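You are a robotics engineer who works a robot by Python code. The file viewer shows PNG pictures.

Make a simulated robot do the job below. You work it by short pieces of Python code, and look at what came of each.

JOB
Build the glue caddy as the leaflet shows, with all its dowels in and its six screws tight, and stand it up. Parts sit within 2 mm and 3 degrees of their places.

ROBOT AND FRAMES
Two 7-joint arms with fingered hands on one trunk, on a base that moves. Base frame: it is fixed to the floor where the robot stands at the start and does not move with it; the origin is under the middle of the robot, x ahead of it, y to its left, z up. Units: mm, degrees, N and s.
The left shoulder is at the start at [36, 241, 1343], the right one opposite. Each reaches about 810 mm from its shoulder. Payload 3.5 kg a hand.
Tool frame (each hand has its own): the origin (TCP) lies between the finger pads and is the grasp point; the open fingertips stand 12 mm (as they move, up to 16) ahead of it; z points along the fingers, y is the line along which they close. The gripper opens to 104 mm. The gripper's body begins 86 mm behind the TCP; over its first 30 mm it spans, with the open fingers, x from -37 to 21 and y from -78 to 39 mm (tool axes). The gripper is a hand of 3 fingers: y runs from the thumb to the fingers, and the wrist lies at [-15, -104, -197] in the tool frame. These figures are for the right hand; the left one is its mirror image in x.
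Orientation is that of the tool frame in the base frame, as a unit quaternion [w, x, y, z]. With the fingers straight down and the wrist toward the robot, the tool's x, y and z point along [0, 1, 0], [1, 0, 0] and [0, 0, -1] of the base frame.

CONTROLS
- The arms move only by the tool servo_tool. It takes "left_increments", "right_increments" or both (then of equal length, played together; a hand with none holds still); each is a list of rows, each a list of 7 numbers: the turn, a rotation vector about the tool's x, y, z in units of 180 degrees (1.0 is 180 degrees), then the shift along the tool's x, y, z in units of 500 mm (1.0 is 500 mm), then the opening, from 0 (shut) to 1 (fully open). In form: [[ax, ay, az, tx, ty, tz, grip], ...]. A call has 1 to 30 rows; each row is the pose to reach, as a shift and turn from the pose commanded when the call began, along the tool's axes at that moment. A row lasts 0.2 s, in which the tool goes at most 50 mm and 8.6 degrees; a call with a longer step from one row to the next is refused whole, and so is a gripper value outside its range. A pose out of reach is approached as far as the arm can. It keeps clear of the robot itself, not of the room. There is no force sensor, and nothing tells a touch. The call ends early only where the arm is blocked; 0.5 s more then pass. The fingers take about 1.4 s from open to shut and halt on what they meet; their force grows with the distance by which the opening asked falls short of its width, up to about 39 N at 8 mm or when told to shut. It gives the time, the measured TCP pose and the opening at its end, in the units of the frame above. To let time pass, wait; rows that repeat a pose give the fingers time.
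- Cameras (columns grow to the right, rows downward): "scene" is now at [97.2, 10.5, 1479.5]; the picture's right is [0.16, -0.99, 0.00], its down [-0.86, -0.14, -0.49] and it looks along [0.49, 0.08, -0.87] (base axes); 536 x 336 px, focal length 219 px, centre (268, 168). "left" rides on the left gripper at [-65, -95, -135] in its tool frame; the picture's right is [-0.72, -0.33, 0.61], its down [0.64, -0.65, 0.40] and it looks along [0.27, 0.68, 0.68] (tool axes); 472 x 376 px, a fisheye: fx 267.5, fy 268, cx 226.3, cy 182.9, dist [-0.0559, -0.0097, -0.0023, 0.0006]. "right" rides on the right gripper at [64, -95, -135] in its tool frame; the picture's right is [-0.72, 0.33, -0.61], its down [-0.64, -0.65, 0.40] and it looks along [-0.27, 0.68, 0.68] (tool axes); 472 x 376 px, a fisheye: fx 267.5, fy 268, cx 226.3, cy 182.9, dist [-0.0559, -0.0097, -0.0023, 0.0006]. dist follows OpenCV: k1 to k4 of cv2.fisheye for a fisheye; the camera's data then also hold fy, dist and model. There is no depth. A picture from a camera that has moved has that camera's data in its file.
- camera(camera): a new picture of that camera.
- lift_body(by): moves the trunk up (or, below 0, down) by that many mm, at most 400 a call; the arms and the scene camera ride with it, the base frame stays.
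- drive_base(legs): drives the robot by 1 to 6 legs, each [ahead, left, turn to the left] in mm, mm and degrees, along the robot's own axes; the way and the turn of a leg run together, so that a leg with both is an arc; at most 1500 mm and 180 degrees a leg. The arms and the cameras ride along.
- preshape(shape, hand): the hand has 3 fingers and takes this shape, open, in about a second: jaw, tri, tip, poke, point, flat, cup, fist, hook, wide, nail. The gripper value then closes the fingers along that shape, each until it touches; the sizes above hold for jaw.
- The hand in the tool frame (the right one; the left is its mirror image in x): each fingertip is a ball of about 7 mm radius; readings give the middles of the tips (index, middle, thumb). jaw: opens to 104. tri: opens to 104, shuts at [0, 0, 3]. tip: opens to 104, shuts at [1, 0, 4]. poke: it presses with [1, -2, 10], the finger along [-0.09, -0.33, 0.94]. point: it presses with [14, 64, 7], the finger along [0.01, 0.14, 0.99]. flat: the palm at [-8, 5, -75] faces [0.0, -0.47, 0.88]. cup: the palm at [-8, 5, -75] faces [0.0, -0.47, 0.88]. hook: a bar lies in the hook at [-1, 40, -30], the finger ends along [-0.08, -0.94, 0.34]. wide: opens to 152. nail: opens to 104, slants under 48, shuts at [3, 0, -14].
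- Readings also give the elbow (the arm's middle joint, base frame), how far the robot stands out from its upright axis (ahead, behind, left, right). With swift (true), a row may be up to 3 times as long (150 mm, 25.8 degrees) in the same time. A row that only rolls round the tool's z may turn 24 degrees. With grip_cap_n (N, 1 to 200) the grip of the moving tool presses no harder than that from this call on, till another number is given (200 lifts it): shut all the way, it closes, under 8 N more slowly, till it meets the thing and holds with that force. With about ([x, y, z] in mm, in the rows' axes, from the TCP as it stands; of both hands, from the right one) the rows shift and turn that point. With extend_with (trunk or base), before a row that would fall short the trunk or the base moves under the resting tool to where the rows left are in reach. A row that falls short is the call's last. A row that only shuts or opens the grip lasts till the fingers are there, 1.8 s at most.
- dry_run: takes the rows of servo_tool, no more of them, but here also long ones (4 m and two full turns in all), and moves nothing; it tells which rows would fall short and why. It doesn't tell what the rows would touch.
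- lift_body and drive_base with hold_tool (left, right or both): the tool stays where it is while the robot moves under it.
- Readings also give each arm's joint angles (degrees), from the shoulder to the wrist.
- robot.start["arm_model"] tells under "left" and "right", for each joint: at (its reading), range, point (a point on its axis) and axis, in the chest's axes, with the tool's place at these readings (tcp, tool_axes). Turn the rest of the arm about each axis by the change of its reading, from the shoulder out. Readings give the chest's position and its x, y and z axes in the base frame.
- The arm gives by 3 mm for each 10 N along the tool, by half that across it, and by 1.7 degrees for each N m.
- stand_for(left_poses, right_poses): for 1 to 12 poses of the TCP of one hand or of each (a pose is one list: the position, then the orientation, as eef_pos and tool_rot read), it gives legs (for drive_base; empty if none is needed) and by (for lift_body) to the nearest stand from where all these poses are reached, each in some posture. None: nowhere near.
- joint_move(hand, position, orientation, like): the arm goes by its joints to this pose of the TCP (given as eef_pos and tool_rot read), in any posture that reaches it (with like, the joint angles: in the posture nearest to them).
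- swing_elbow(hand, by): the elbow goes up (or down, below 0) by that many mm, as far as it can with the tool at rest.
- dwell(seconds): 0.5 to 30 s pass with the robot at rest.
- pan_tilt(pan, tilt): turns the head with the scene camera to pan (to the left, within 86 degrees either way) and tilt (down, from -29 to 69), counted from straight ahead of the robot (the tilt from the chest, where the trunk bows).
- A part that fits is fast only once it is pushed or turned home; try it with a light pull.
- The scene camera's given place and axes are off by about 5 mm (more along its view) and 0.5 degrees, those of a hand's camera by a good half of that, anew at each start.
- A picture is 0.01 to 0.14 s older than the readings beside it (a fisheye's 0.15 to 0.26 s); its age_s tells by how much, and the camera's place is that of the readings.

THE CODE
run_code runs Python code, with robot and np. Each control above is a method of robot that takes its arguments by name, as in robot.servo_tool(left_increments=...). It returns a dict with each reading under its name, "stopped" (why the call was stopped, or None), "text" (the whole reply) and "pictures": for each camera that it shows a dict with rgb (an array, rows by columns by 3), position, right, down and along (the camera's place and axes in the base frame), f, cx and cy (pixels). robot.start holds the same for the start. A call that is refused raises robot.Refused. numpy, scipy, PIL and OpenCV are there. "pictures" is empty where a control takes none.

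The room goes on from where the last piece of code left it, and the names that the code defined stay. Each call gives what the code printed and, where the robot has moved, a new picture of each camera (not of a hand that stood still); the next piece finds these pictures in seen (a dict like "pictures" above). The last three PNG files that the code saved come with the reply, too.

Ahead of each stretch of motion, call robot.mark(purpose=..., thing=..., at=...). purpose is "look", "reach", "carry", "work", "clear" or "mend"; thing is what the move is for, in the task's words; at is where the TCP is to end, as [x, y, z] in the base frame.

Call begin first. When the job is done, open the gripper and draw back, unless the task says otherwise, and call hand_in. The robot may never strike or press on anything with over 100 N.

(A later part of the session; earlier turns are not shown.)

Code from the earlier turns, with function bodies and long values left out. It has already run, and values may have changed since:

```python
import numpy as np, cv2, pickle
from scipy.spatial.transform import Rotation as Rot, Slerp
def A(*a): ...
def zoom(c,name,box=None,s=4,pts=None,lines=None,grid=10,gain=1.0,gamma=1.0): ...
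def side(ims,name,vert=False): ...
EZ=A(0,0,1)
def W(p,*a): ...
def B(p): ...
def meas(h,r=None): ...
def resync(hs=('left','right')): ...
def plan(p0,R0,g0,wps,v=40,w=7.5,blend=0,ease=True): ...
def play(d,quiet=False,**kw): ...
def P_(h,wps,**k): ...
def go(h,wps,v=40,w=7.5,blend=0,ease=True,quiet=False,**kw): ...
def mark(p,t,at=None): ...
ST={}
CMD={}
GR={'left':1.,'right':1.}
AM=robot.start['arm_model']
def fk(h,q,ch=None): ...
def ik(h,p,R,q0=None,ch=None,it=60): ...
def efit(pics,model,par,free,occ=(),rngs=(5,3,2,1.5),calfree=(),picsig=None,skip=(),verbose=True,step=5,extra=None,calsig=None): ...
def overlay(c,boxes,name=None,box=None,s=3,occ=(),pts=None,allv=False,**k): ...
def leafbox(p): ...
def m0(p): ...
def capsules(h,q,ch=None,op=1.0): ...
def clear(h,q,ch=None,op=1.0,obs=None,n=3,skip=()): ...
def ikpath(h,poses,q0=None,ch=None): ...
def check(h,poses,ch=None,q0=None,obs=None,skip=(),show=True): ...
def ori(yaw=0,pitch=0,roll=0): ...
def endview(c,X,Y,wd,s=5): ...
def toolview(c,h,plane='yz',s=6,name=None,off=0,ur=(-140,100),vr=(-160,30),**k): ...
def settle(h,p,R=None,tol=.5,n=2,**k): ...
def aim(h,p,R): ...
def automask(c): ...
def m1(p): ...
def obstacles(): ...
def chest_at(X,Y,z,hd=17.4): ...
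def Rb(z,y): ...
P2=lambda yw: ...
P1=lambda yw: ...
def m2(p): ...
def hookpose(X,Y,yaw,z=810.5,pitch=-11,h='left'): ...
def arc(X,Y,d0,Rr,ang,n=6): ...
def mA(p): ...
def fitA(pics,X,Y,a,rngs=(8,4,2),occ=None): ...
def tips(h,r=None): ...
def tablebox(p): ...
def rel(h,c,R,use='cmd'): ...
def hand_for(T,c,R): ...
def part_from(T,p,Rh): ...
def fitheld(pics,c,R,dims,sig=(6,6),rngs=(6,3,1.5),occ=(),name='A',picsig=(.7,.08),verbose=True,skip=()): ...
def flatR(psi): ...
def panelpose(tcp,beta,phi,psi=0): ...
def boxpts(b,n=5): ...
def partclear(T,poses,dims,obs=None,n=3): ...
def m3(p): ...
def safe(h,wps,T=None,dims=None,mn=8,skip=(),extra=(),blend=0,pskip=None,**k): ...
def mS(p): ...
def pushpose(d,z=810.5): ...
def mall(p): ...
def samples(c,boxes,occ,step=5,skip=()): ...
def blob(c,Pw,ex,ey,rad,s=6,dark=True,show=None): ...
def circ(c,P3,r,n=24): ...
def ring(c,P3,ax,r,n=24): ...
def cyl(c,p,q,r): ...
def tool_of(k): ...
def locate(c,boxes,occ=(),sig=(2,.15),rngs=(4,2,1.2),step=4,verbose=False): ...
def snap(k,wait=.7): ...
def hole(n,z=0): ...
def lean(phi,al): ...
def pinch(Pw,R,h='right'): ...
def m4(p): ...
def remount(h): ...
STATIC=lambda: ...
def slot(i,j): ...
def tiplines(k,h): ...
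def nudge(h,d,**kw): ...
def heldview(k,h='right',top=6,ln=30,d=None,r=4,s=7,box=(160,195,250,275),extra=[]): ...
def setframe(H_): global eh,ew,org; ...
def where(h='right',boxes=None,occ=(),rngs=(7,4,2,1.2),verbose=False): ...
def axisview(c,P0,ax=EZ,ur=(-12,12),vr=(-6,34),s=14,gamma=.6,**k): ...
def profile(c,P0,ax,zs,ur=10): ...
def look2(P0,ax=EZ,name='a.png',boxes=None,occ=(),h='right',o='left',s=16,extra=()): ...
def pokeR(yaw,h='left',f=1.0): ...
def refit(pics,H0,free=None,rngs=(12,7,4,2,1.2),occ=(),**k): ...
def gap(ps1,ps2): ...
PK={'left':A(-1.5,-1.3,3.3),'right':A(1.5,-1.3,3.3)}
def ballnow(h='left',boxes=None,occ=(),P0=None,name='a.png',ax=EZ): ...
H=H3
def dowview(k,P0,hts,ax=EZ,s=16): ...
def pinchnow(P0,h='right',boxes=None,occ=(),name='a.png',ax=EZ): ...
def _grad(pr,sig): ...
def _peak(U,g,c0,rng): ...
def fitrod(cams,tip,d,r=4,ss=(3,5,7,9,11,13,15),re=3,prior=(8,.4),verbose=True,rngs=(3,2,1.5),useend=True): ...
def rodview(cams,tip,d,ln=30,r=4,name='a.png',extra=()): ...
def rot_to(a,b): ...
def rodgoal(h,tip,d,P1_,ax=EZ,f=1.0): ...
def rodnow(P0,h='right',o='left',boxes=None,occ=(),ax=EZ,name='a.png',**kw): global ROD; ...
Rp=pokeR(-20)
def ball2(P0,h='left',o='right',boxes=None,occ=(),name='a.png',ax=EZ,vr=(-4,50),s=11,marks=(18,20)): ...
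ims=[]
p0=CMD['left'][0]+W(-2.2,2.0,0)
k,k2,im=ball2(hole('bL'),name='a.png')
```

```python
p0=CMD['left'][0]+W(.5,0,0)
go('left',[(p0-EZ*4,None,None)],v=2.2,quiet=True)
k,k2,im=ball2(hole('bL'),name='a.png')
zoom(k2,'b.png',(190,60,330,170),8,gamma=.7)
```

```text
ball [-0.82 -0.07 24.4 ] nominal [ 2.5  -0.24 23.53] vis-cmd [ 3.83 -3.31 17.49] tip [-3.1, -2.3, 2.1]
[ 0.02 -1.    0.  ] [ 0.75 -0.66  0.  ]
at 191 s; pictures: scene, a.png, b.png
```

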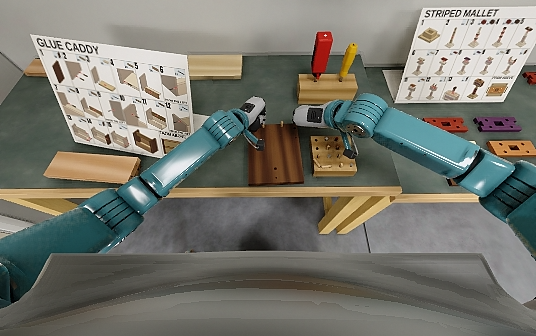

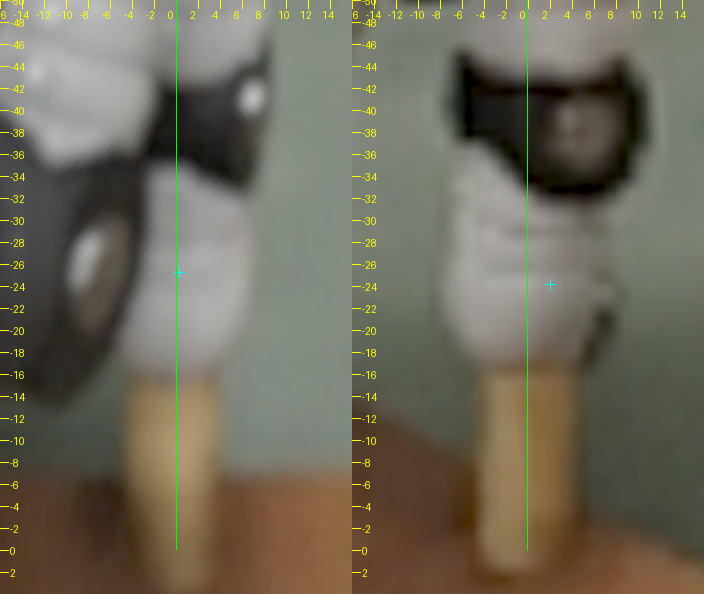

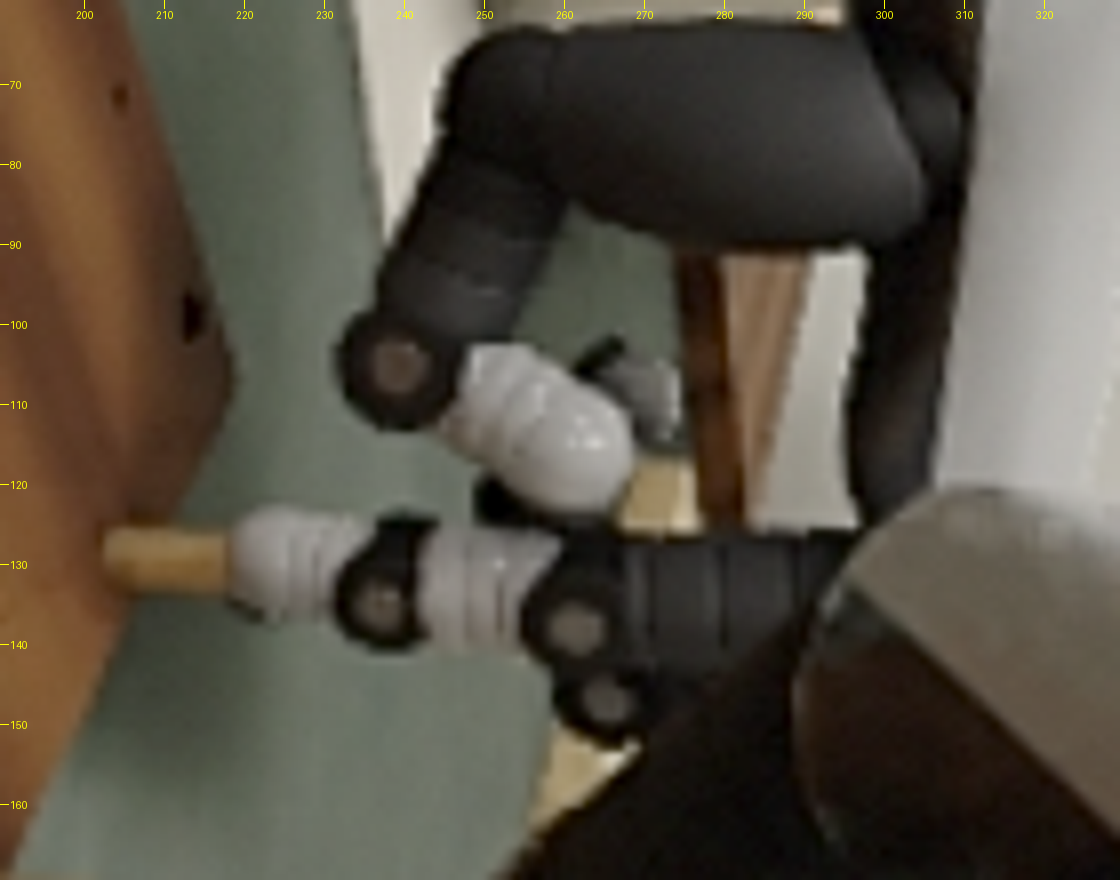

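```python
p0=CMD['left'][0]+W(.6,0,0)
go('left',[(p0-EZ*4,None,None)],v=2.2,quiet=True)
k,k2,im=ball2(hole('bL'),name='a.png')
zoom(k2,'b.png',(190,60,330,170),8,gamma=.7)
```

```text
ball [-1.15 -0.64 23.93] nominal [ 2.93 -1.17 21.46] vis-cmd [ 3.65 -4.22 19.41] tip [-3.2, -2.5, 0.3]
[ 0.02 -1.    0.  ] [ 0.75 -0.66  0.  ]
at 192 s; pictures: scene, a.png, b.png
```

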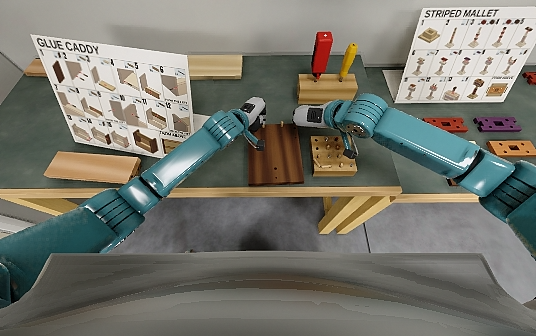

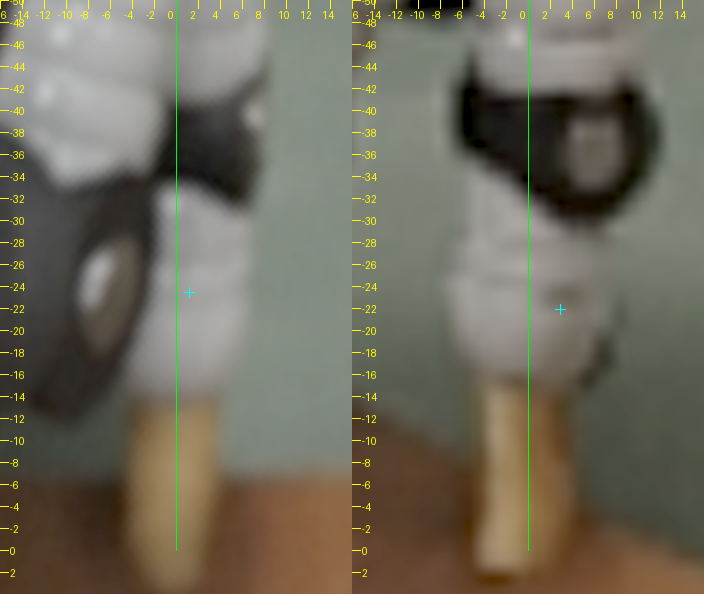

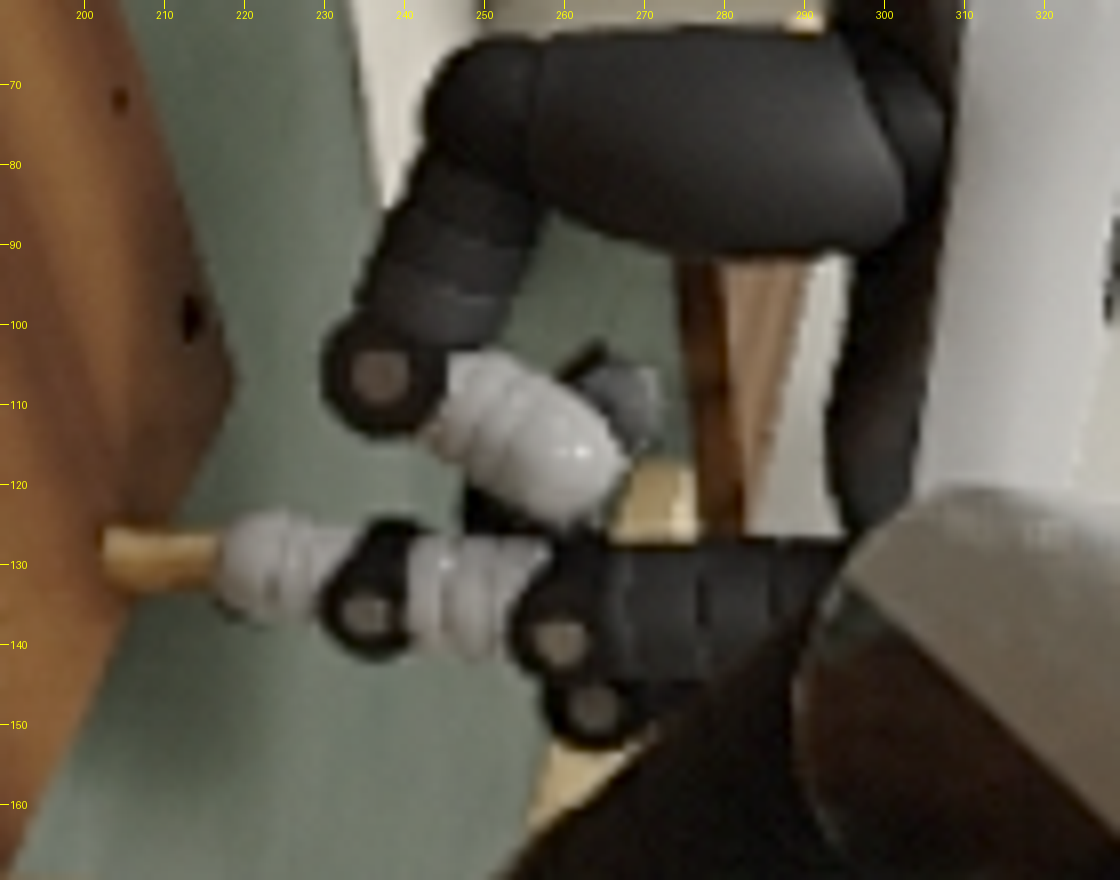

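```python
p0=CMD['left'][0]+W(0,.3,0)
go('left',[(p0-EZ*3.5,None,None)],v=2.,quiet=True)
k,k2,im=ball2(hole('bL'),name='a.png')
zoom(k2,'b.png',(190,60,330,170),8,gamma=.7)
```

```text
ball [-0.93  0.1  22.52] nominal [ 3.88 -1.45 21.29] vis-cmd [ 4.6  -4.81 22.73] tip [-2.4, -3.9, 1.0]
[ 0.03 -1.    0.  ] [ 0.75 -0.66  0.  ]
at 192 s; pictures: scene, a.png, b.png
```

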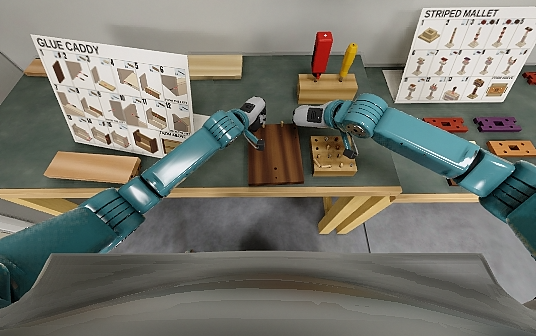

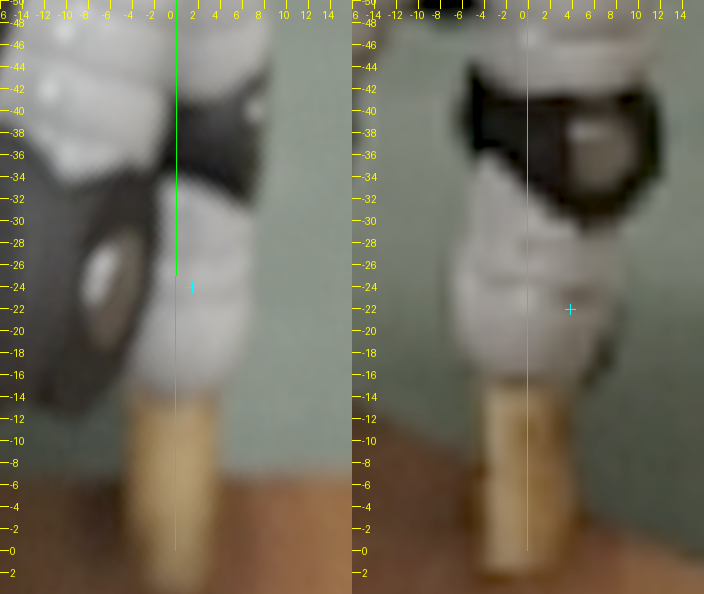

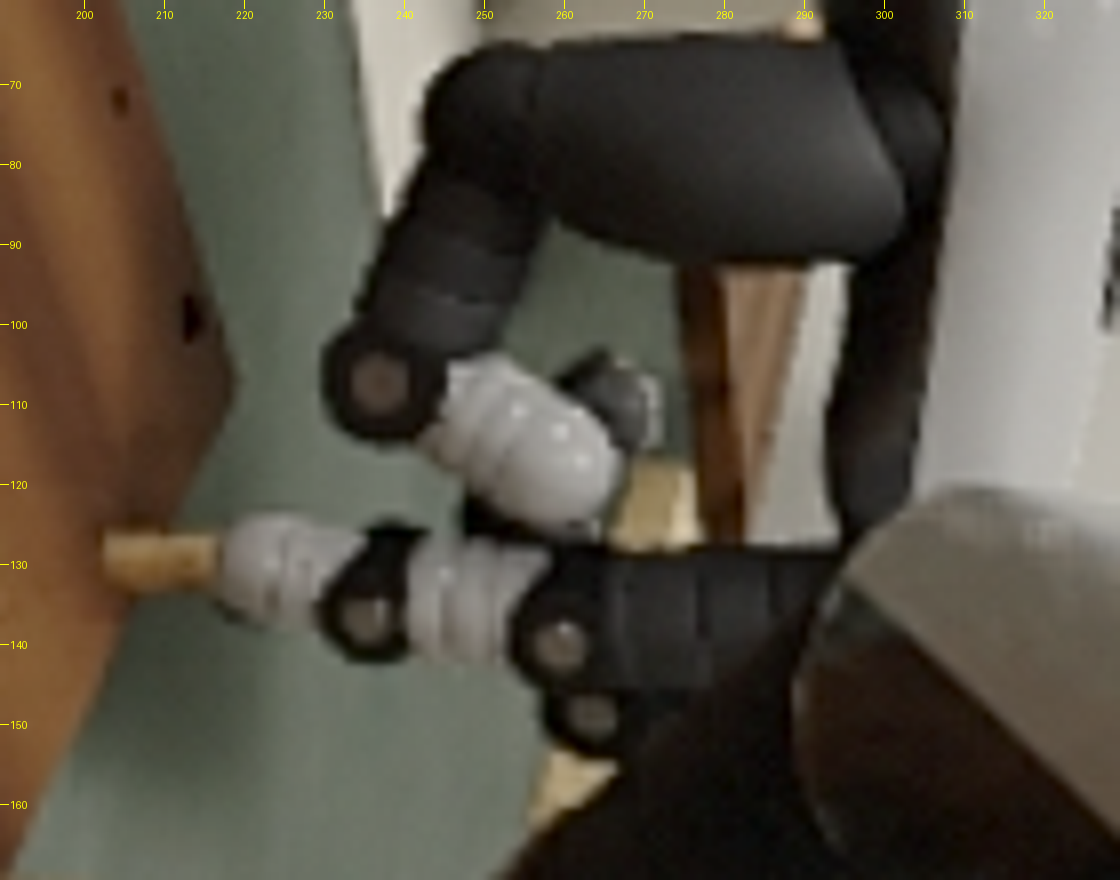

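```python
def ballcmd(P0,z,dx=(0,0),R=None,h='left'):
    R=Rp if R is None else R
    return (P0+W(dx[0],dx[1],z)-R@PK[h],R,1.)
mark('reach','dowel',ballcmd(hole('bR'),32)[0])
wl=[ballcmd(hole('bL'),26,(1,.5)),ballcmd(hole('bL'),42,(1,-6)),ballcmd(hole('bR'),46,(1,3)),ballcmd(hole('bR'),31,(1,0))]
ll=P_('left',wl,v=16,blend=5); g_=gap(ll,[(CMD['right'][0],CMD['right'][1],.16)]); print(g_)
wr=[(CMD['right'][0]+W(0,-35,0),None,None)]
play({'left':ll,'right':P_('right',wr,v=8)},quiet=True)
cl_,cs,cr=snap('left'),snap('scene'),snap('right')
H3,cams=refit([cl_,cr,cs],H,rngs=(4,2,1.2)); H=H3; setframe(H)
k,k2,im=ball2(hole('bR'),name='a.png')
side([dowview(k2,hole('bL'),[None,15,16,17,18],s=13),dowview(k,hole('bL'),[None,15,16,17,18],s=13)],'b.png',vert=True)
```

```text
(4, 8, 'palm', 'fing')
AX=398.60(0.28) AY=-450.05(0.12) Aa=4.13(0.10)
resid [(144, 195, 0.18), (146, 256, 0.1), (145, 136, 0.18)]
ball [ 6.19 -2.5  36.08] nominal [ 5.99 -2.95 34.91] vis-cmd [-1.19 -0.75  3.92] tip [-1.6, 0.8, 2.8]
[ 0.05 -1.    0.  ] [ 0.72 -0.69  0.  ]
at 194 s; pictures: scene, right, left, a.png, b.png
```

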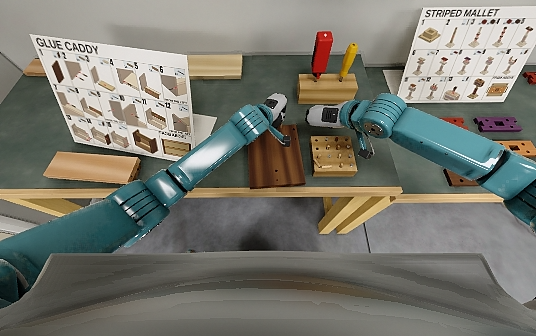

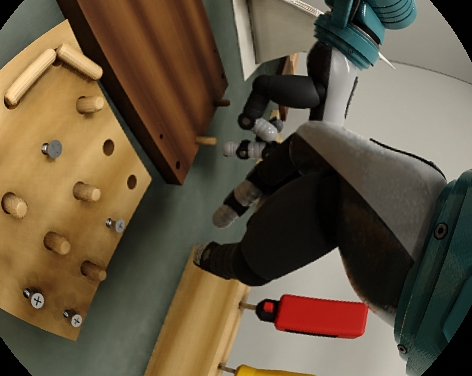

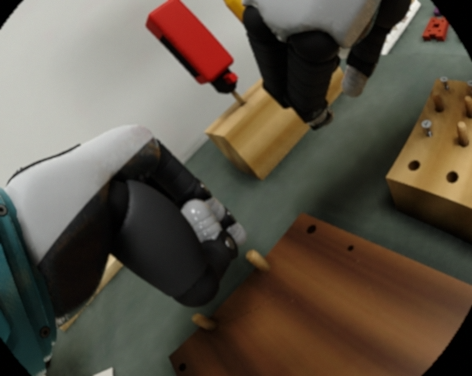

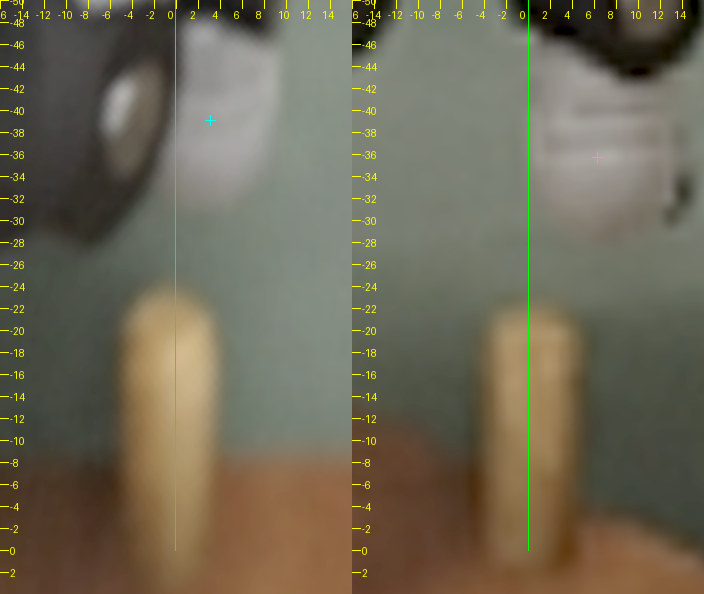

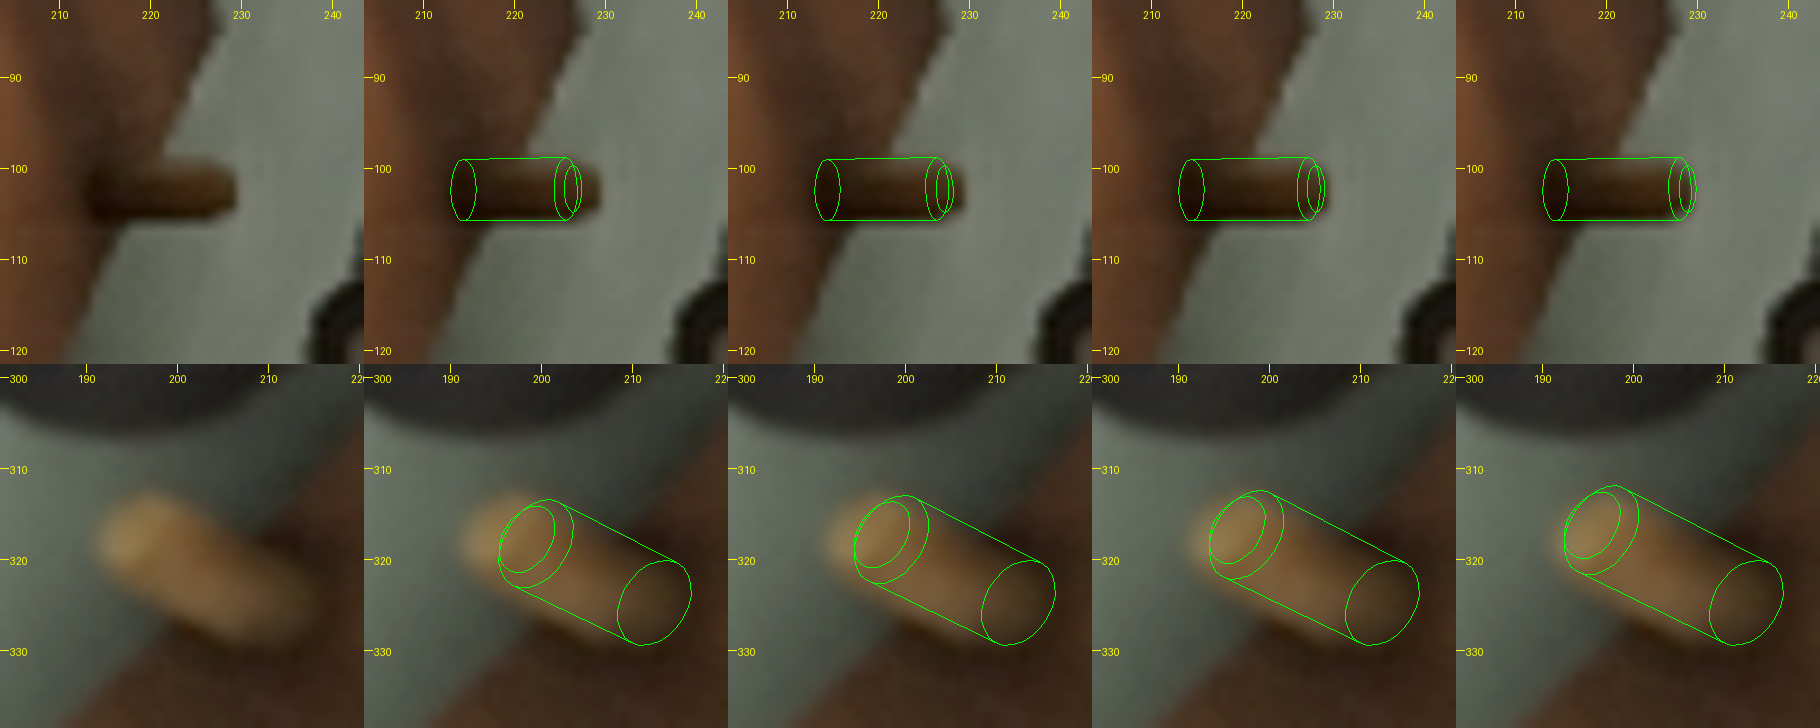

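```python
mark('work','dowel',ballcmd(hole('bR'),24)[0])
play({'left':[ballcmd(hole('bR'),z,dx) for z,dx in [(30,(.6,.6)),(27,(.6,.6)),(24,(.6,.6))]]},quiet=True)
k,k2,im=ball2(hole('bR'),name='a.png')
```

```text
ball [ 0.77  0.34 29.42] nominal [ 0.57 -0.11 28.25] vis-cmd [-0.04 -0.73  4.26] tip [-1.6, 0.8, 2.8]
[ 0.03 -1.    0.  ] [ 0.72 -0.69  0.  ]
at 195 s; pictures: scene, left, a.png
```

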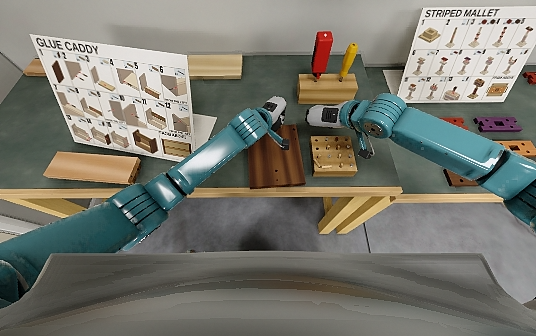

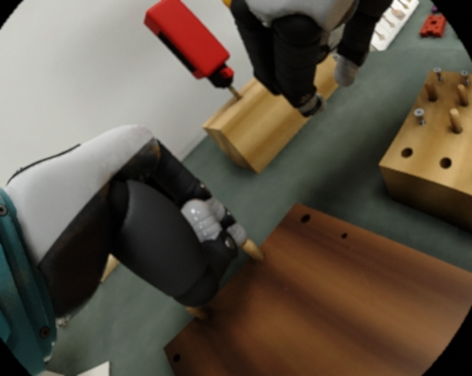

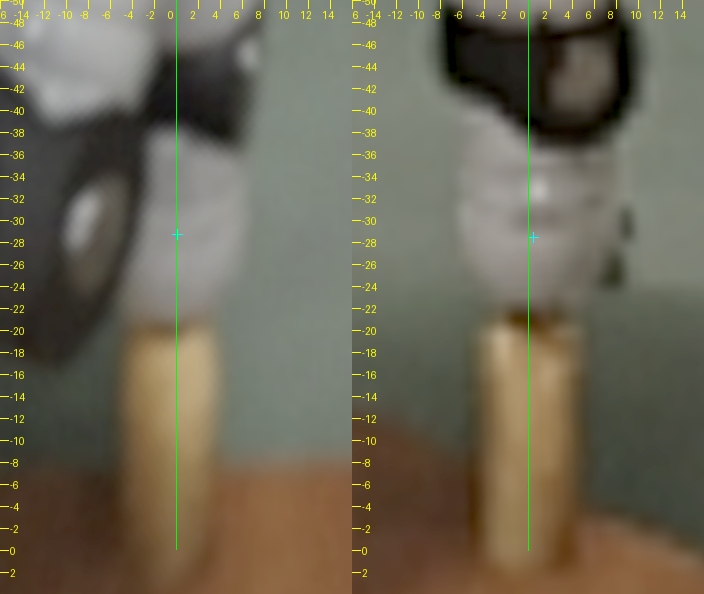

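```python
play({'left':[ballcmd(hole('bR'),z,dx) for z,dx in [(20,(-.2,1.4)),(15.5,(-.8,2.4)),(11,(-1.3,3.1)),(7,(-1.5,3.6)),(3.5,(-1.5,3.8)),(1,(-1.3,3.8)),(-1,(-1.2,3.8))]]},quiet=True)
k,k2,im=ball2(hole('bR'),name='a.png')
```

```text
ball [-0.62 -0.26 21.93] nominal [ 0.5  -0.72 21.51] vis-cmd [ 1.62 -4.46 22.44] tip [-2.0, -0.6, 3.1]
[ 0.02 -1.    0.  ] [ 0.72 -0.7   0.  ]
at 197 s; pictures: scene, left, a.png
```

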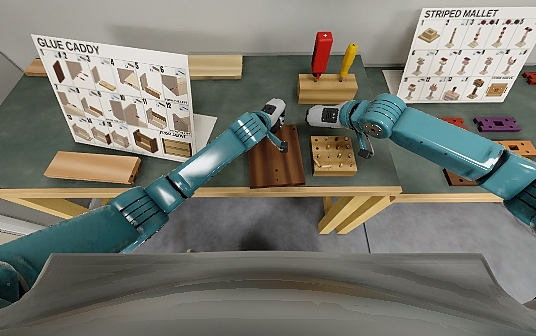

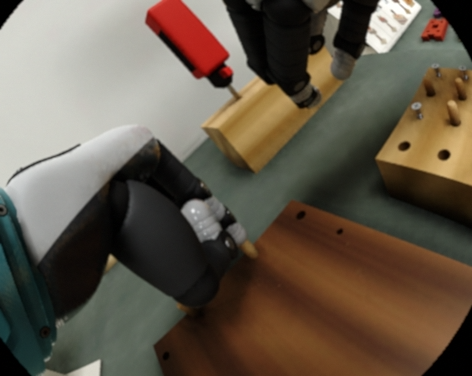

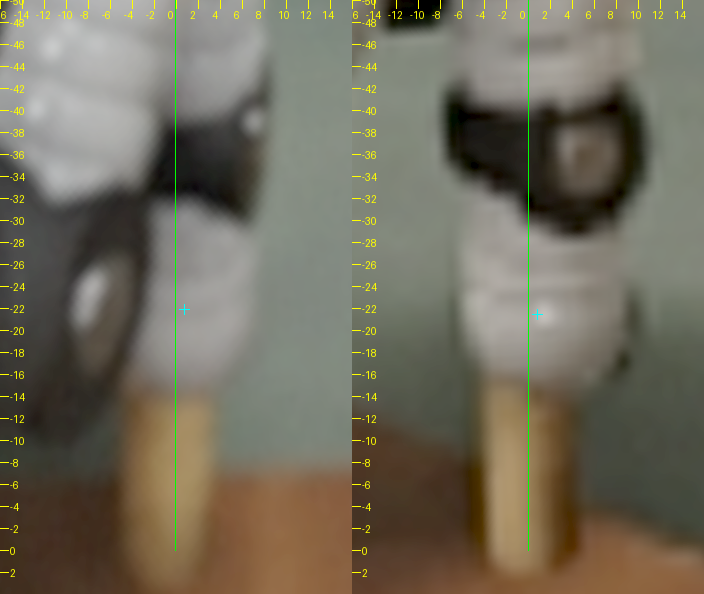

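```python
print(robot.start['chest position'],ST['r']['chest position'],A(AM['right']['range']).tolist())
print(ST['r']['chest axes'], B(fk('right',ST['r']['right_joint angles'])[2]).round())
Rk=ori(0); pk=W(806,-201,812)
obs=obstacles()
for X in (110,150):
  for Y in (-300,-250,-200,-150):
    for z in (1248,1180):
        ch=chest_at(X,Y,z); q,ep,ea=ik('right',pk,Rk,A(45,10,-55,70,10,-30,-20),ch)
        print(X,Y,z,round(ep,1),q.round(),B(fk('right',q,ch)[2][3]).round(),clear('right',q,ch,1.3,[o for o in obs if o.name!='table'],n=3))
```

```text
[16.1, -0.4, 1344.1] [94.6, -420.0, 1248.1] [[-66.0, 170.0], [-23.0, 147.0], [-147.0, 147.0], [2.0, 144.0], [-164.0, 164.0], [-115.0, 115.0], [-172.0, 172.0]]
[[0.9513, 0.2937, -0.0936], [-0.2951, 0.9555, -0.0002], [0.0894, 0.0278, 0.9956]] [[ -16. -603. 1246.]
 [ -16. -670. 1246.]
 [  27. -732. 1197.]
 [ 150. -860. 1079.]
 [ 224. -807. 1056.]
 [ 344. -661. 1043.]
 [ 377. -634. 1009.]]
110 -300 1248 65.4 [ 69. -22. -93.  11.  39. -33.  63.] [ 406. -401. 1125.] [(39, 'fore', 'leaf'), (47, 'wrist', 'leafback'), (67, 'fing', 'wallB')]
110 -300 1180 32.8 [ 79. -22. -90.  16.  44. -42.  58.] [ 436. -401. 1086.] [(42, 'fing', 'wallB'), (45, 'fore', 'leaf'), (63, 'wrist', 'leafback')]
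110 -250 1248 59.6 [ 60. -19. -27.  23. -13. -44.  41.] [ 409. -380. 1102.] [(29, 'fore', 'leaf'), (56, 'wrist', 'leafback'), (58, 'fing', 'wallB')]
110 -250 1180 33.7 [ 71. -19. -38.  22.   0. -52.  43.] [ 441. -377. 1065.] [(27, 'fing', 'wallB'), (40, 'fore', 'leaf'), (67, 'fore', 'leafback')]
110 -200 1248 41.6 [ 62. -18. -11.  18. -20. -41.  33.] [ 418. -340. 1112.] [(10, 'fore', 'leaf'), (45, 'fing', 'wallB'), (58, 'fore', 'leafback')]
110 -200 1180 6.2 [ 78. -22. -16.   5. -13. -43.  35.] [ 452. -322. 1105.] [(5, 'fore', 'leaf'), (18, 'fing', 'wallB'), (50, 'elbow', 'leaf')]
110 -150 1248 26.2 [ 63. -14. -13.  18. -14. -40.  28.] [ 425. -310. 1111.] [(-6, 'fore', 'leaf'), (35, 'fing', 'wallB'), (47, 'fore', 'leafback')]
110 -150 1180 0.0 [ 65. -13. -19.  33.  -7. -56.  26.] [ 440. -313. 1038.] [(3, 'fore', 'leaf'), (12, 'fing', 'wallB'), (29, 'elbow', 'leaf')]
150 -300 1248 38.1 [ 69. -22. -90.  15.  35. -38.  64.] [ 444. -401. 1122.] [(44, 'fing', 'wallB'), (45, 'fore', 'leaf'), (63, 'wrist', 'leafback')]
150 -300 1180 12.8 [ 79. -22. -90.  21.  43. -49.  61.] [ 475. -401. 1085.] [(23, 'fing', 'wallB'), (55, 'fore', 'leaf'), (78, 'fore', 'leafback')]
150 -250 1248 40.7 [ 60. -19. -35.  21.  -9. -46.  46.] [ 447. -378. 1102.] [(29, 'fing', 'wallB'), (41, 'fore', 'leaf'), (77, 'fore', 'leafback')]
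150 -250 1180 0.1 [ 66. -22. -31.  28.  -8. -57.  41.] [ 467. -364. 1051.] [(12, 'fing', 'wallB'), (37, 'fore', 'leaf'), (60, 'fore', 'leafback')]
150 -200 1248 11.3 [ 58. -21.  -8.  23. -25. -44.  33.] [ 446. -330. 1097.] [(7, 'fore', 'leaf'), (21, 'fing', 'wallB'), (54, 'fore', 'leafback')]
150 -200 1180 0.1 [ 56. -18. -19.  47. -14. -64.  29.] [ 450. -339. 1004.] [(12, 'fing', 'wallB'), (29, 'fore', 'leaf'), (40, 'elbow', 'leaf')]
150 -150 1248 0.0 [ 57. -14. -18.  28. -12. -47.  29.] [ 448. -310. 1084.] [(-4, 'fore', 'leaf'), (12, 'fing', 'wallB'), (37, 'elbow', 'leaf')]
150 -150 1180 0.0 [ 52. -11. -19.  57.  -9. -67.  24.] [ 444. -322.  982.] [(12, 'fing', 'wallB'), (22, 'fore', 'leaf'), (23, 'elbow', 'leaf')]
at 197 s; pictures: none, as the robot has not moved
```

```python
def margin(h,q): rg=A(AM[h]['range']); return np.minimum(q-rg[:,0],rg[:,1]-q).min()
ob=[o for o in obs if o.name not in('table','wallB')]
for al in (0,-12):
 Rk=lean(0,al); pk=W(806,-215,812); out=[]
 for X in (40,80,120):
  for Y in (-430,-370,-310):
   for hd in (25,40,55):
    for z in (1248,):
        ch=chest_at(X,Y,z,17.4+hd); q,ep,ea=ik('right',pk,Rk,A(45,20,-55,60,10,-30,-20),ch)
        if ep<1: print(al,X,Y,hd,z,round(margin('right',q)),q.round(),B(fk('right',q,ch)[2][3]).round(),clear('right',q,ch,1.3,ob,n=2))
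```

```text
0 40 -430 55 1248 30 [ 54.  19.   1.  32. -15. -54.  48.] [ 483. -392. 1075.] [(58, 'fore', 'leaf'), (82, 'fore', 'leafback')]
0 40 -370 55 1248 48 [ 40.  25.   4.  53.  -7. -62.  43.] [ 474. -392. 1035.] [(61, 'fore', 'leaf'), (76, 'fore', 'leafback')]
0 40 -310 40 1248 35 [ 53.  15.  -6.  37.  -8. -53.  40.] [ 464. -367. 1067.] [(39, 'fore', 'leaf'), (69, 'fore', 'leafback')]
0 40 -310 55 1248 51 [ 29.  30.   7.  64.   1. -64.  41.] [ 470. -387. 1020.] [(61, 'fore', 'leaf'), (72, 'fore', 'leafback')]
0 80 -430 55 1248 40 [ 42.  17.   3.  54. -15. -65.  48.] [ 493. -415. 1030.] [(77, 'fore', 'leaf'), (86, 'fore', 'leafback')]
0 80 -370 40 1248 31 [ 52.   8.  -7.  40. -15. -58.  47.] [ 482. -397. 1059.] [(62, 'fore', 'leaf'), (81, 'fore', 'leafback')]
0 80 -370 55 1248 45 [ 31.  22.   6.  68.  -8. -69.  45.] [ 487. -410. 1006.] [(79, 'fore', 'leaf'), (82, 'fore', 'leafback')]
0 80 -310 40 1248 37 [ 41.  14.  -5.  57.  -9. -63.  41.] [ 472. -390. 1024.] [(62, 'fore', 'leaf'), (74, 'fore', 'leafback')]
0 80 -310 55 1248 45 [ 21.  28.   9.  77.  -1. -70.  44.] [ 483. -405.  998.] [(78, 'fore', 'leaf'), (80, 'fore', 'leafback')]
0 120 -430 40 1248 24 [ 55.   1.  -9.  35. -22. -59.  55.] [ 504. -420. 1068.] [(78, 'fore', 'leaf'), (93, 'fore', 'leafback')]
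0 120 -430 55 1248 37 [ 35.  14.   4.  67. -17. -72.  49.] [ 505. -429. 1003.] [(92, 'fore', 'leaf'), (92, 'fore', 'leafback')]
0 120 -370 40 1248 30 [ 42.   7.  -7.  58. -17. -67.  47.] [ 491. -414. 1021.] [(78, 'fore', 'leaf'), (85, 'fore', 'leafback')]
0 120 -370 55 1248 41 [ 25.  19.   6.  79. -11. -74.  47.] [ 500. -423.  986.] [(88, 'fore', 'leafback'), (92, 'fore', 'leaf')]
0 120 -310 25 1248 21 [ 51.  -2. -16.  42. -15. -58.  45.] [ 477. -391. 1054.] [(58, 'fore', 'leaf'), (78, 'fore', 'leafback')]
0 120 -310 40 1248 36 [ 33.  13.  -4.  71. -11. -70.  43.] [ 483. -404.  998.] [(77, 'fore', 'leaf'), (80, 'fore', 'leafback')]
0 120 -310 55 1248 40 [ 15.  25.  10.  88.  -4. -75.  46.] [ 496. -418.  982.] [(86, 'fore', 'leafback'), (91, 'fore', 'leaf')]
-12 40 -430 55 1248 44 [ 44.  22.   6.  46.  -3. -51.  46.] [ 474. -428. 1044.] [(90, 'fore', 'leaf'), (106, 'fore', 'leafback')]
-12 40 -370 40 1248 21 [ 59.  12.  -6.  23.  -3. -40.  43.] [ 471. -401. 1093.] [(72, 'fore', 'leaf'), (101, 'elbow', 'leaf')]
-12 40 -370 55 1248 50 [ 33.  27.   8.  59.   5. -56.  44.] [ 468. -424. 1021.] [(91, 'fore', 'leaf'), (103, 'fore', 'leafback')]
-12 40 -310 40 1248 42 [ 46.  19.  -4.  46.   5. -49.  38.] [ 457. -399. 1046.] [(73, 'fore', 'leaf'), (94, 'fore', 'leafback')]
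-12 40 -310 55 1248 56 [ 23.  33.  10.  68.  13. -56.  43.] [ 465. -419. 1015.] [(89, 'fore', 'leaf'), (100, 'fore', 'leafback')]
-12 80 -430 40 1248 24 [ 58.   5.  -6.  26. -12. -44.  52.] [ 489. -432. 1085.] [(91, 'fore', 'leaf'), (109, 'wrist', 'leafback')]
-12 80 -430 55 1248 42 [ 35.  19.   7.  62.  -5. -59.  48.] [ 484. -446. 1010.] [(106, 'fore', 'leaf'), (110, 'wrist', 'leafback')]
-12 80 -370 40 1248 34 [ 45.  11.  -4.  51.  -5. -54.  45.] [ 473. -429. 1032.] [(92, 'fore', 'leaf'), (106, 'fore', 'leafback')]
-12 80 -370 55 1248 47 [ 25.  24.  10.  73.   2. -62.  47.] [ 479. -441.  996.] [(105, 'fore', 'leaf'), (110, 'fore', 'leafback')]
-12 80 -310 25 1248 24 [ 59.   2. -14.  26.  -1. -41.  41.] [ 467. -397. 1087.] [(69, 'fore', 'leaf'), (98, 'elbow', 'leaf')]
-12 80 -310 40 1248 41 [ 36.  18.  -2.  63.   3. -57.  41.] [ 465. -420. 1011.] [(90, 'fore', 'leaf'), (101, 'fore', 'leafback')]
-12 80 -310 55 1248 53 [ 15.  30.  13.  80.  10. -61.  46.] [ 476. -437.  996.] [(103, 'fore', 'leaf'), (108, 'fore', 'leafback')]
-12 120 -430 40 1248 26 [ 45.   3.  -5.  50. -14. -56.  52.] [ 491. -453. 1032.] [(106, 'fore', 'leaf'), (108, 'elbow', 'red')]
-12 120 -430 55 1248 38 [ 28.  15.   8.  74.  -8. -65.  50.] [ 495. -459.  988.] [(102, 'elbow', 'red'), (110, 'wrist', 'leafback')]
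-12 120 -370 25 1248 18 [ 56.  -5. -15.  31. -10. -46.  50.] [ 483. -430. 1075.] [(90, 'fore', 'leaf'), (110, 'fore', 'leafback')]
-12 120 -370 40 1248 32 [ 36.   9.  -3.  66.  -7. -61.  47.] [ 481. -443. 1002.] [(105, 'fore', 'leaf'), (110, 'fore', 'leafback')]
-12 120 -370 55 1248 44 [ 18.  21.  11.  84.  -1. -66.  49.] [ 491. -454.  978.] [(109, 'elbow', 'red'), (110, 'wrist', 'leafback')]
-12 120 -310 25 1248 26 [ 45.   3. -13.  52.  -4. -54.  42.] [ 467. -421. 1029.] [(88, 'fore', 'leaf'), (102, 'fore', 'leafback')]
-12 120 -310 40 1248 39 [ 28.  16.  -1.  76.   0. -63.  44.] [ 474. -434.  988.] [(103, 'fore', 'leaf'), (106, 'fore', 'leafback')]
-12 120 -310 55 1248 50 [  9.  27.  14.  91.   7. -65.  49.] [ 488. -451.  981.] [(110, 'wrist', 'leafback'), (113, 'fore', 'leafback')]
at 197 s; pictures: none, as the robot has not moved
```

```python
psi=H['Aa']; cb=(hole('bR')+hole('bL'))/2
print(B(cb),psi)
for al in (90,78):
 for (X,Y,z,hd) in [(-69,-427,1248,0),(-69,-427,1330,0),(-120,-427,1248,0),(-100,-380,1300,0),(-69,-427,1248,-15),(-69,-427,1300,15)]:
    ch=chest_at(X,Y,z,17.4+hd)
    q,ep,ea=ik('right',cb+EZ*140,lean(90+psi,al),A(ST['r']['right_joint angles']),ch)
    Rq=pokeR(-20); ql,epl,eal=ik('left',hole('bL',262)-Rq@PK['left'],Rq,A(ST['r']['left_joint angles']),ch)
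    print(al,X,Y,z,hd,round(ep,1),round(margin('right',q)),q.round(),B(fk('right',q,ch)[2][3]).round(),clear('right',q,ch,1.3,n=1),'|',round(epl,1),ql.round(),clear('left',ql,ch,0,n=1))
```

```text
[ 494.35 -443.14  818.3 ] 4.12625008370262
90 -69 -427 1248 0 0.0 44 [ 25.  21. -47.  96. -24.  -6. -38.] [ 102. -754.  979.] [(21, 'cam', 'block')] | 0.0 [ 55.  13. -41. 108.  21. -82.  34.] [(139, 'palm', 'leaf')]
90 -69 -427 1330 0 0.0 32 [ 19.   9. -37.  72. -27.  13. -47.] [  72. -698. 1047.] [(21, 'cam', 'block')] | 0.0 [ 46.  15. -46. 100.  17. -67.  35.] [(139, 'palm', 'leaf')]
90 -120 -427 1248 0 0.0 40 [ 33.  17. -48.  84. -17.  -1. -42.] [  88. -737.  994.] [(21, 'cam', 'block')] | 0.1 [ 60.  11. -41.  95.  24. -74.  31.] [(139, 'palm', 'leaf')]
90 -100 -380 1300 0 0.0 42 [ 26.  19. -43.  76. -15.  11. -46.] [  71. -701. 1037.] [(21, 'cam', 'block')] | 0.0 [ 53.   6. -46.  90.  16. -68.  34.] [(139, 'palm', 'leaf')]
90 -69 -427 1248 -15 0.0 31 [ 38.   8. -61.  80. -12.  -0. -46.] [  86. -734.  998.] [(21, 'cam', 'block')] | 0.2 [ 45.  29. -29. 124.  21. -89.  40.] [(139, 'palm', 'leaf')]
90 -69 -427 1300 15 0.2 42 [  4.  19. -22.  96. -43.   4. -30.] [  81. -726. 1010.] [(21, 'cam', 'block')] | 0.0 [ 56.  -2. -52.  85.  22. -63.  29.] [(139, 'palm', 'leaf')]
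78 -69 -427 1248 0 0.0 43 [ 36.  27. -58. 101.  -5. -20. -37.] [ 142. -783. 1013.] [(49, 'cam', 'block')] | 0.0 [ 55.  13. -41. 108.  21. -82.  34.] [(139, 'palm', 'leaf')]
78 -69 -427 1330 0 0.0 42 [ 28.  19. -53.  80. -10.  -4. -41.] [ 106. -742. 1071.] [(49, 'cam', 'block')] | 0.0 [ 46.  15. -46. 100.  17. -67.  35.] [(139, 'palm', 'leaf')]
78 -120 -427 1248 0 0.1 47 [ 44.  24. -59.  89.   3. -14. -41.] [ 123. -766. 1029.] [(49, 'cam', 'block')] | 0.1 [ 60.  11. -41.  95.  24. -74.  31.] [(139, 'palm', 'leaf')]
78 -100 -380 1300 0 0.1 50 [ 36.  27. -57.  84.   2.  -3. -44.] [ 102. -737. 1070.] [(49, 'cam', 'block')] | 0.0 [ 53.   6. -46.  90.  16. -68.  34.] [(139, 'palm', 'leaf')]
78 -69 -427 1248 -15 0.0 35 [ 48.  12. -71.  85.   7. -13. -45.] [ 117. -761. 1031.] [(49, 'cam', 'block')] | 0.2 [ 45.  29. -29. 124.  21. -89.  40.] [(139, 'palm', 'leaf')]
78 -69 -427 1300 15 0.0 41 [ 14.  33. -39. 103. -24. -15. -26.] [ 138. -777. 1045.] [(49, 'cam', 'block')] | 0.0 [ 56.  -2. -52.  85.  22. -63.  29.] [(139, 'palm', 'leaf')]
at 197 s; pictures: none, as the robot has not moved
```

```python
Rk=lean(0,-12); WP=W(590,-400,950)
LT=(W(285,-290,930),pokeR(-20),1.)
wl0=[ballcmd(hole('bR'),z,dx) for z,dx in [(5,(-.5,3)),(12,(.6,1.5)),(19,(1.4,0)),(27,(1.4,-.3)),(38,(1,0))]]
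l1=plan(wl0[-1][0],Rp,1.,[(wl0[-1][0]+W(-30,20,40),Rp,1.),LT],v=42,blend=20)
ll=wl0+l1
wr=[(CMD['right'][0]+W(5,15,50),lean(70,32),.16),(WP,Rk,.16)]
rr=[(CMD['right'][0],CMD['right'][1],.16)]*6+P_('right',wr,v=40,w=8,blend=20)
g_=gap(ll,rr); print(g_,len(ll),len(rr)); assert g_[0]>20
safe('right',wr,blend=20); check('left',ll)
def simdrive(X,Y,hd,hold=('right',),n=8,z=None,T=None,dims=None,skip=('table',),q0=None,poses=None):
    x,y,h0=ST['r']['robot x, y, heading']; b0=B([x,y,0]); z=z or ST['r']['chest position'][2]; ob=[o for o in obstacles() if o.name not in skip]
    for h in ('left','right'):
        q=A((q0 or {}).get(h,ST['r'][h+'_joint angles'])); w=(999,); em=0; mg=999
        for t in np.linspace(0,1,n+1):
            ch=chest_at(b0[0]+t*(X-b0[0]),b0[1]+t*(Y-b0[1]),z,h0+t*(hd-h0))
            if h in hold:
                ps=(poses or {}).get(h,CMD[h]); q,ep,ea=ik(h,ps[0],ps[1],q,ch); em=max(em,ep); mg=min(mg,margin(h,q))
            w=min(w,clear(h,q,ch,1,ob,n=1)[0]+(round(t,2),))
        print(h,w,'ik',round(em,1),'margin',round(mg),q.round())
qr=ikpath('right',rr)[-1][0]; ql=ikpath('left',ll)[-1][0]
simdrive(50,-395,17.4+50,q0={'left':ql,'right':qr},poses={'right':(WP,Rk)})
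mark('clear','dowel',LT[0])
play({'left':ll,'right':rr})
```

```text
(37, 2, 'palm', 'fing') 15 20
arm [(49, 'thumb', 'block'), (58, 'fing', 'block'), (80, 'palm', 'block')] ik 0.0
left ik err 9.0 1.0 q end [  4.  51. -40. 143.  -1. -56.  52.] elbow [   4.   36. 1043.] [(16, 'thumb', 'table'), (57, 'fing', 'table'), (67, 'palm', 'table'), (72, 'fing', 'rack')]
left (91, 'fing', 'leaf', np.float64(0.12)) ik 0 margin 999 [  4.  51. -40. 143.  -1. -56.  52.]
right (101, 'cam', 'leaf', np.float64(0.0)) ik 0.2 margin 2 [-26.  51.  22. 142.  24. -87.  79.]
left bench [ 296.27 -301.6   930.7 ] off [ 11.27 -11.6    0.7 ] ang [ 0.03 -0.16 -0.01] open 0.2 q [5.2, 47.1, -39.9, 143.9, -0.5, -61.0, 48.7] elbow [   6.   18. 1026.]
right bench [ 540.89 -474.04  943.  ] off [-49.11 -74.04  -7.  ] ang [-17.44 -12.08  30.  ] open 16.9 q [56.0, 13.4, -51.1, 81.3, 27.2, -65.3, 15.4] elbow [ 227. -719. 1071.]
t 200.4 robot bench [ -69.24 -426.62] head 17.3 chest z 1247.5 stopped None
at 200 s; pictures: scene, right, left
```

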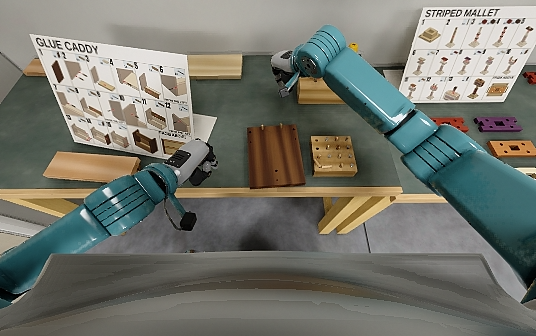

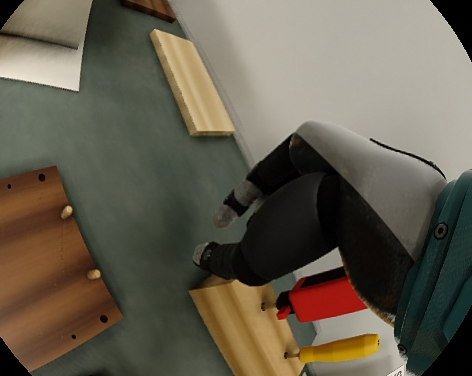

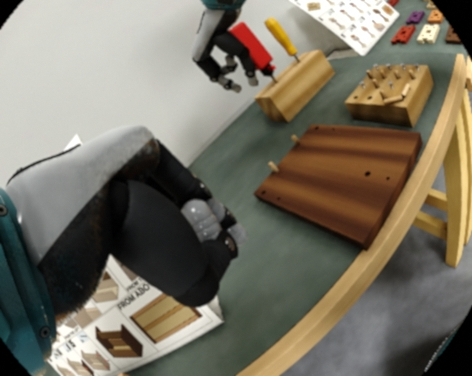

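```python
print(ST['r']['text'][:300])
resync(); GR['right']=.16
_play0=play
def play(d,quiet=False,tolp=9,**kw):
    r=_play0(d,quiet=quiet,**kw)
    for h in d:
        p,R=meas(h)
        if np.linalg.norm(p-CMD[h][0])>tolp or np.degrees(Rot.from_matrix(R@CMD[h][1].T).magnitude())>4: print('LAG',h,B(p-CMD[h][0]),r['text'].split('\n')[0][:200])
    return r
cl_,cs,cr=snap('left'),snap('scene'),snap('right')
H3,cams=refit([cl_,cr,cs],H,rngs=(6,4,2,1.2)); H=H3; setframe(H)
side([dowview(cams[1],hole('bL'),[None,18],s=13),dowview(cams[1],hole('bR'),[None,18],s=13)],'b.png')
for st in [(140,-325,22),(135,-335,25),(125,-340,28)]:
    simdrive(st[0],st[1],17.4+st[2],hold=(),n=12)
    ch=chest_at(st[0],st[1],1247.5,17.4+st[2]); q,ep,ea=ik('right',W(806,-215,812),Rk,A(45,20,-55,60,10,-30,-20),ch); print(st,ep,margin('right',q),q.round(),clear('right',q,ch,1.3,ob,n=2), B(fk('right',ST['r']['right_joint angles'],ch)[0]))
```

```text
t: 200.4
left_eef_pos: [372.9, -199.2, 930.7]
left_tool_rot: [0.153, 0.712, 0.68, 0.084]
left_opening: 0.2
left_shape: poke
left_fingertips: [[-2.0, -0.6, 3.1], [8.2, -3.7, -46.1], [-5.4, -2.5, -40.4]]
left_joint angles: [5.2, 47.1, -39.9, 143.9, -0.5, -61.0, 48.7]
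left_elbow: [-0.1, 19.0, 1025.7]
l
AX=399.58(0.33) AY=-448.79(0.35) Aa=3.99(0.13)
resid [(153, 260, 0.2), (155, 101, 0.19), (154, 125, 0.16)]
left (4, 'fing', 'leaf', np.float64(1.0)) ik 0 margin 999 [  5.  47. -40. 144.  -0. -61.  49.]
right (9, 'cam', 'leaf', np.float64(0.67)) ik 0 margin 999 [ 56.  13. -51.  81.  27. -65.  15.]
(140, -325, 22) 0.0009582439587405326 20.67930089423744 [ 46.  -2. -15.  51.  -7. -54.  44.] [(92, 'fore', 'leaf'), (106, 'fore', 'leafback')] [ 720.   -136.58  938.05]
left (22, 'fing', 'leaf', np.float64(1.0)) ik 0 margin 999 [  5.  47. -40. 144.  -0. -61.  49.]
right (-1, 'cam', 'leaf', np.float64(0.67)) ik 0 margin 999 [ 56.  13. -51.  81.  27. -65.  15.]
(135, -335, 25) 0.0011114362488406269 22.44949569199956 [ 45.  -1. -14.  52.  -8. -55.  45.] [(95, 'fore', 'leaf'), (107, 'fore', 'leafback')] [ 704.34 -116.48  938.05]
left (45, 'fing', 'leaf', np.float64(0.83)) ik 0 margin 999 [  5.  47. -40. 144.  -0. -61.  49.]
right (-15, 'cam', 'leaf', np.float64(0.67)) ik 0 margin 999 [ 56.  13. -51.  81.  27. -65.  15.]
(125, -340, 28) 0.0018879955873658397 24.89224767979948 [ 44.   2. -12.  53.  -7. -55.  45.] [(95, 'fore', 'leaf'), (107, 'fore', 'leafback')] [682.13 -91.98 938.05]
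at 200 s; pictures: b.png
```

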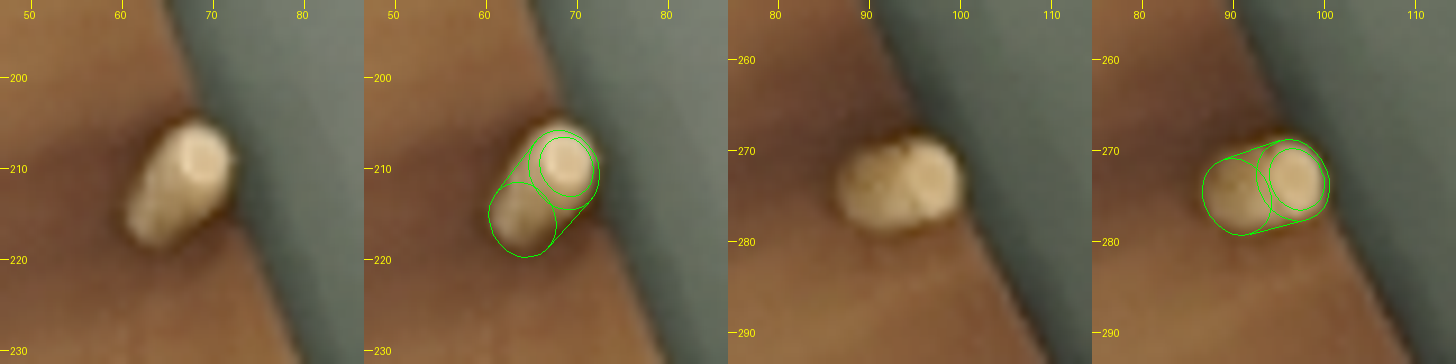

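```python
R1=lean(5,-6); p1=W(565,-490,1015)
wr=[(p1,R1,.16)]; safe('right',wr)
qr=ikpath('right',P_('right',wr))[-1][0]
simdrive(125,-340,17.4+28,hold=(),n=14,q0={'right':qr})
mark('reach','bottom board',W(806,-215,812))
go('right',wr,v=30,w=8)
```

```text
arm [(57, 'fing', 'red'), (71, 'palm', 'red'), (88, 'thumb', 'red')] ik 0.1
left (45, 'fing', 'leaf', np.float64(0.79)) ik 0 margin 999 [  5.  47. -40. 144.  -0. -61.  49.]
right (59, 'fing', 'red', np.float64(0.0)) ik 0 margin 999 [ 64.   7. -42.  74.  26. -82.  36.]
right bench [ 565.58 -490.9  1015.3 ] off [ 0.58 -0.9   0.3 ] ang [-0.05 -0.04  0.38] open 16.9 q [64.4, 7.1, -41.2, 73.3, 26.1, -81.6, 34.7] elbow [ 253. -689. 1107.]
t 202.1 robot bench [ -69.24 -426.62] head 17.3 chest z 1247.5 stopped None
at 202 s; pictures: scene, right
```

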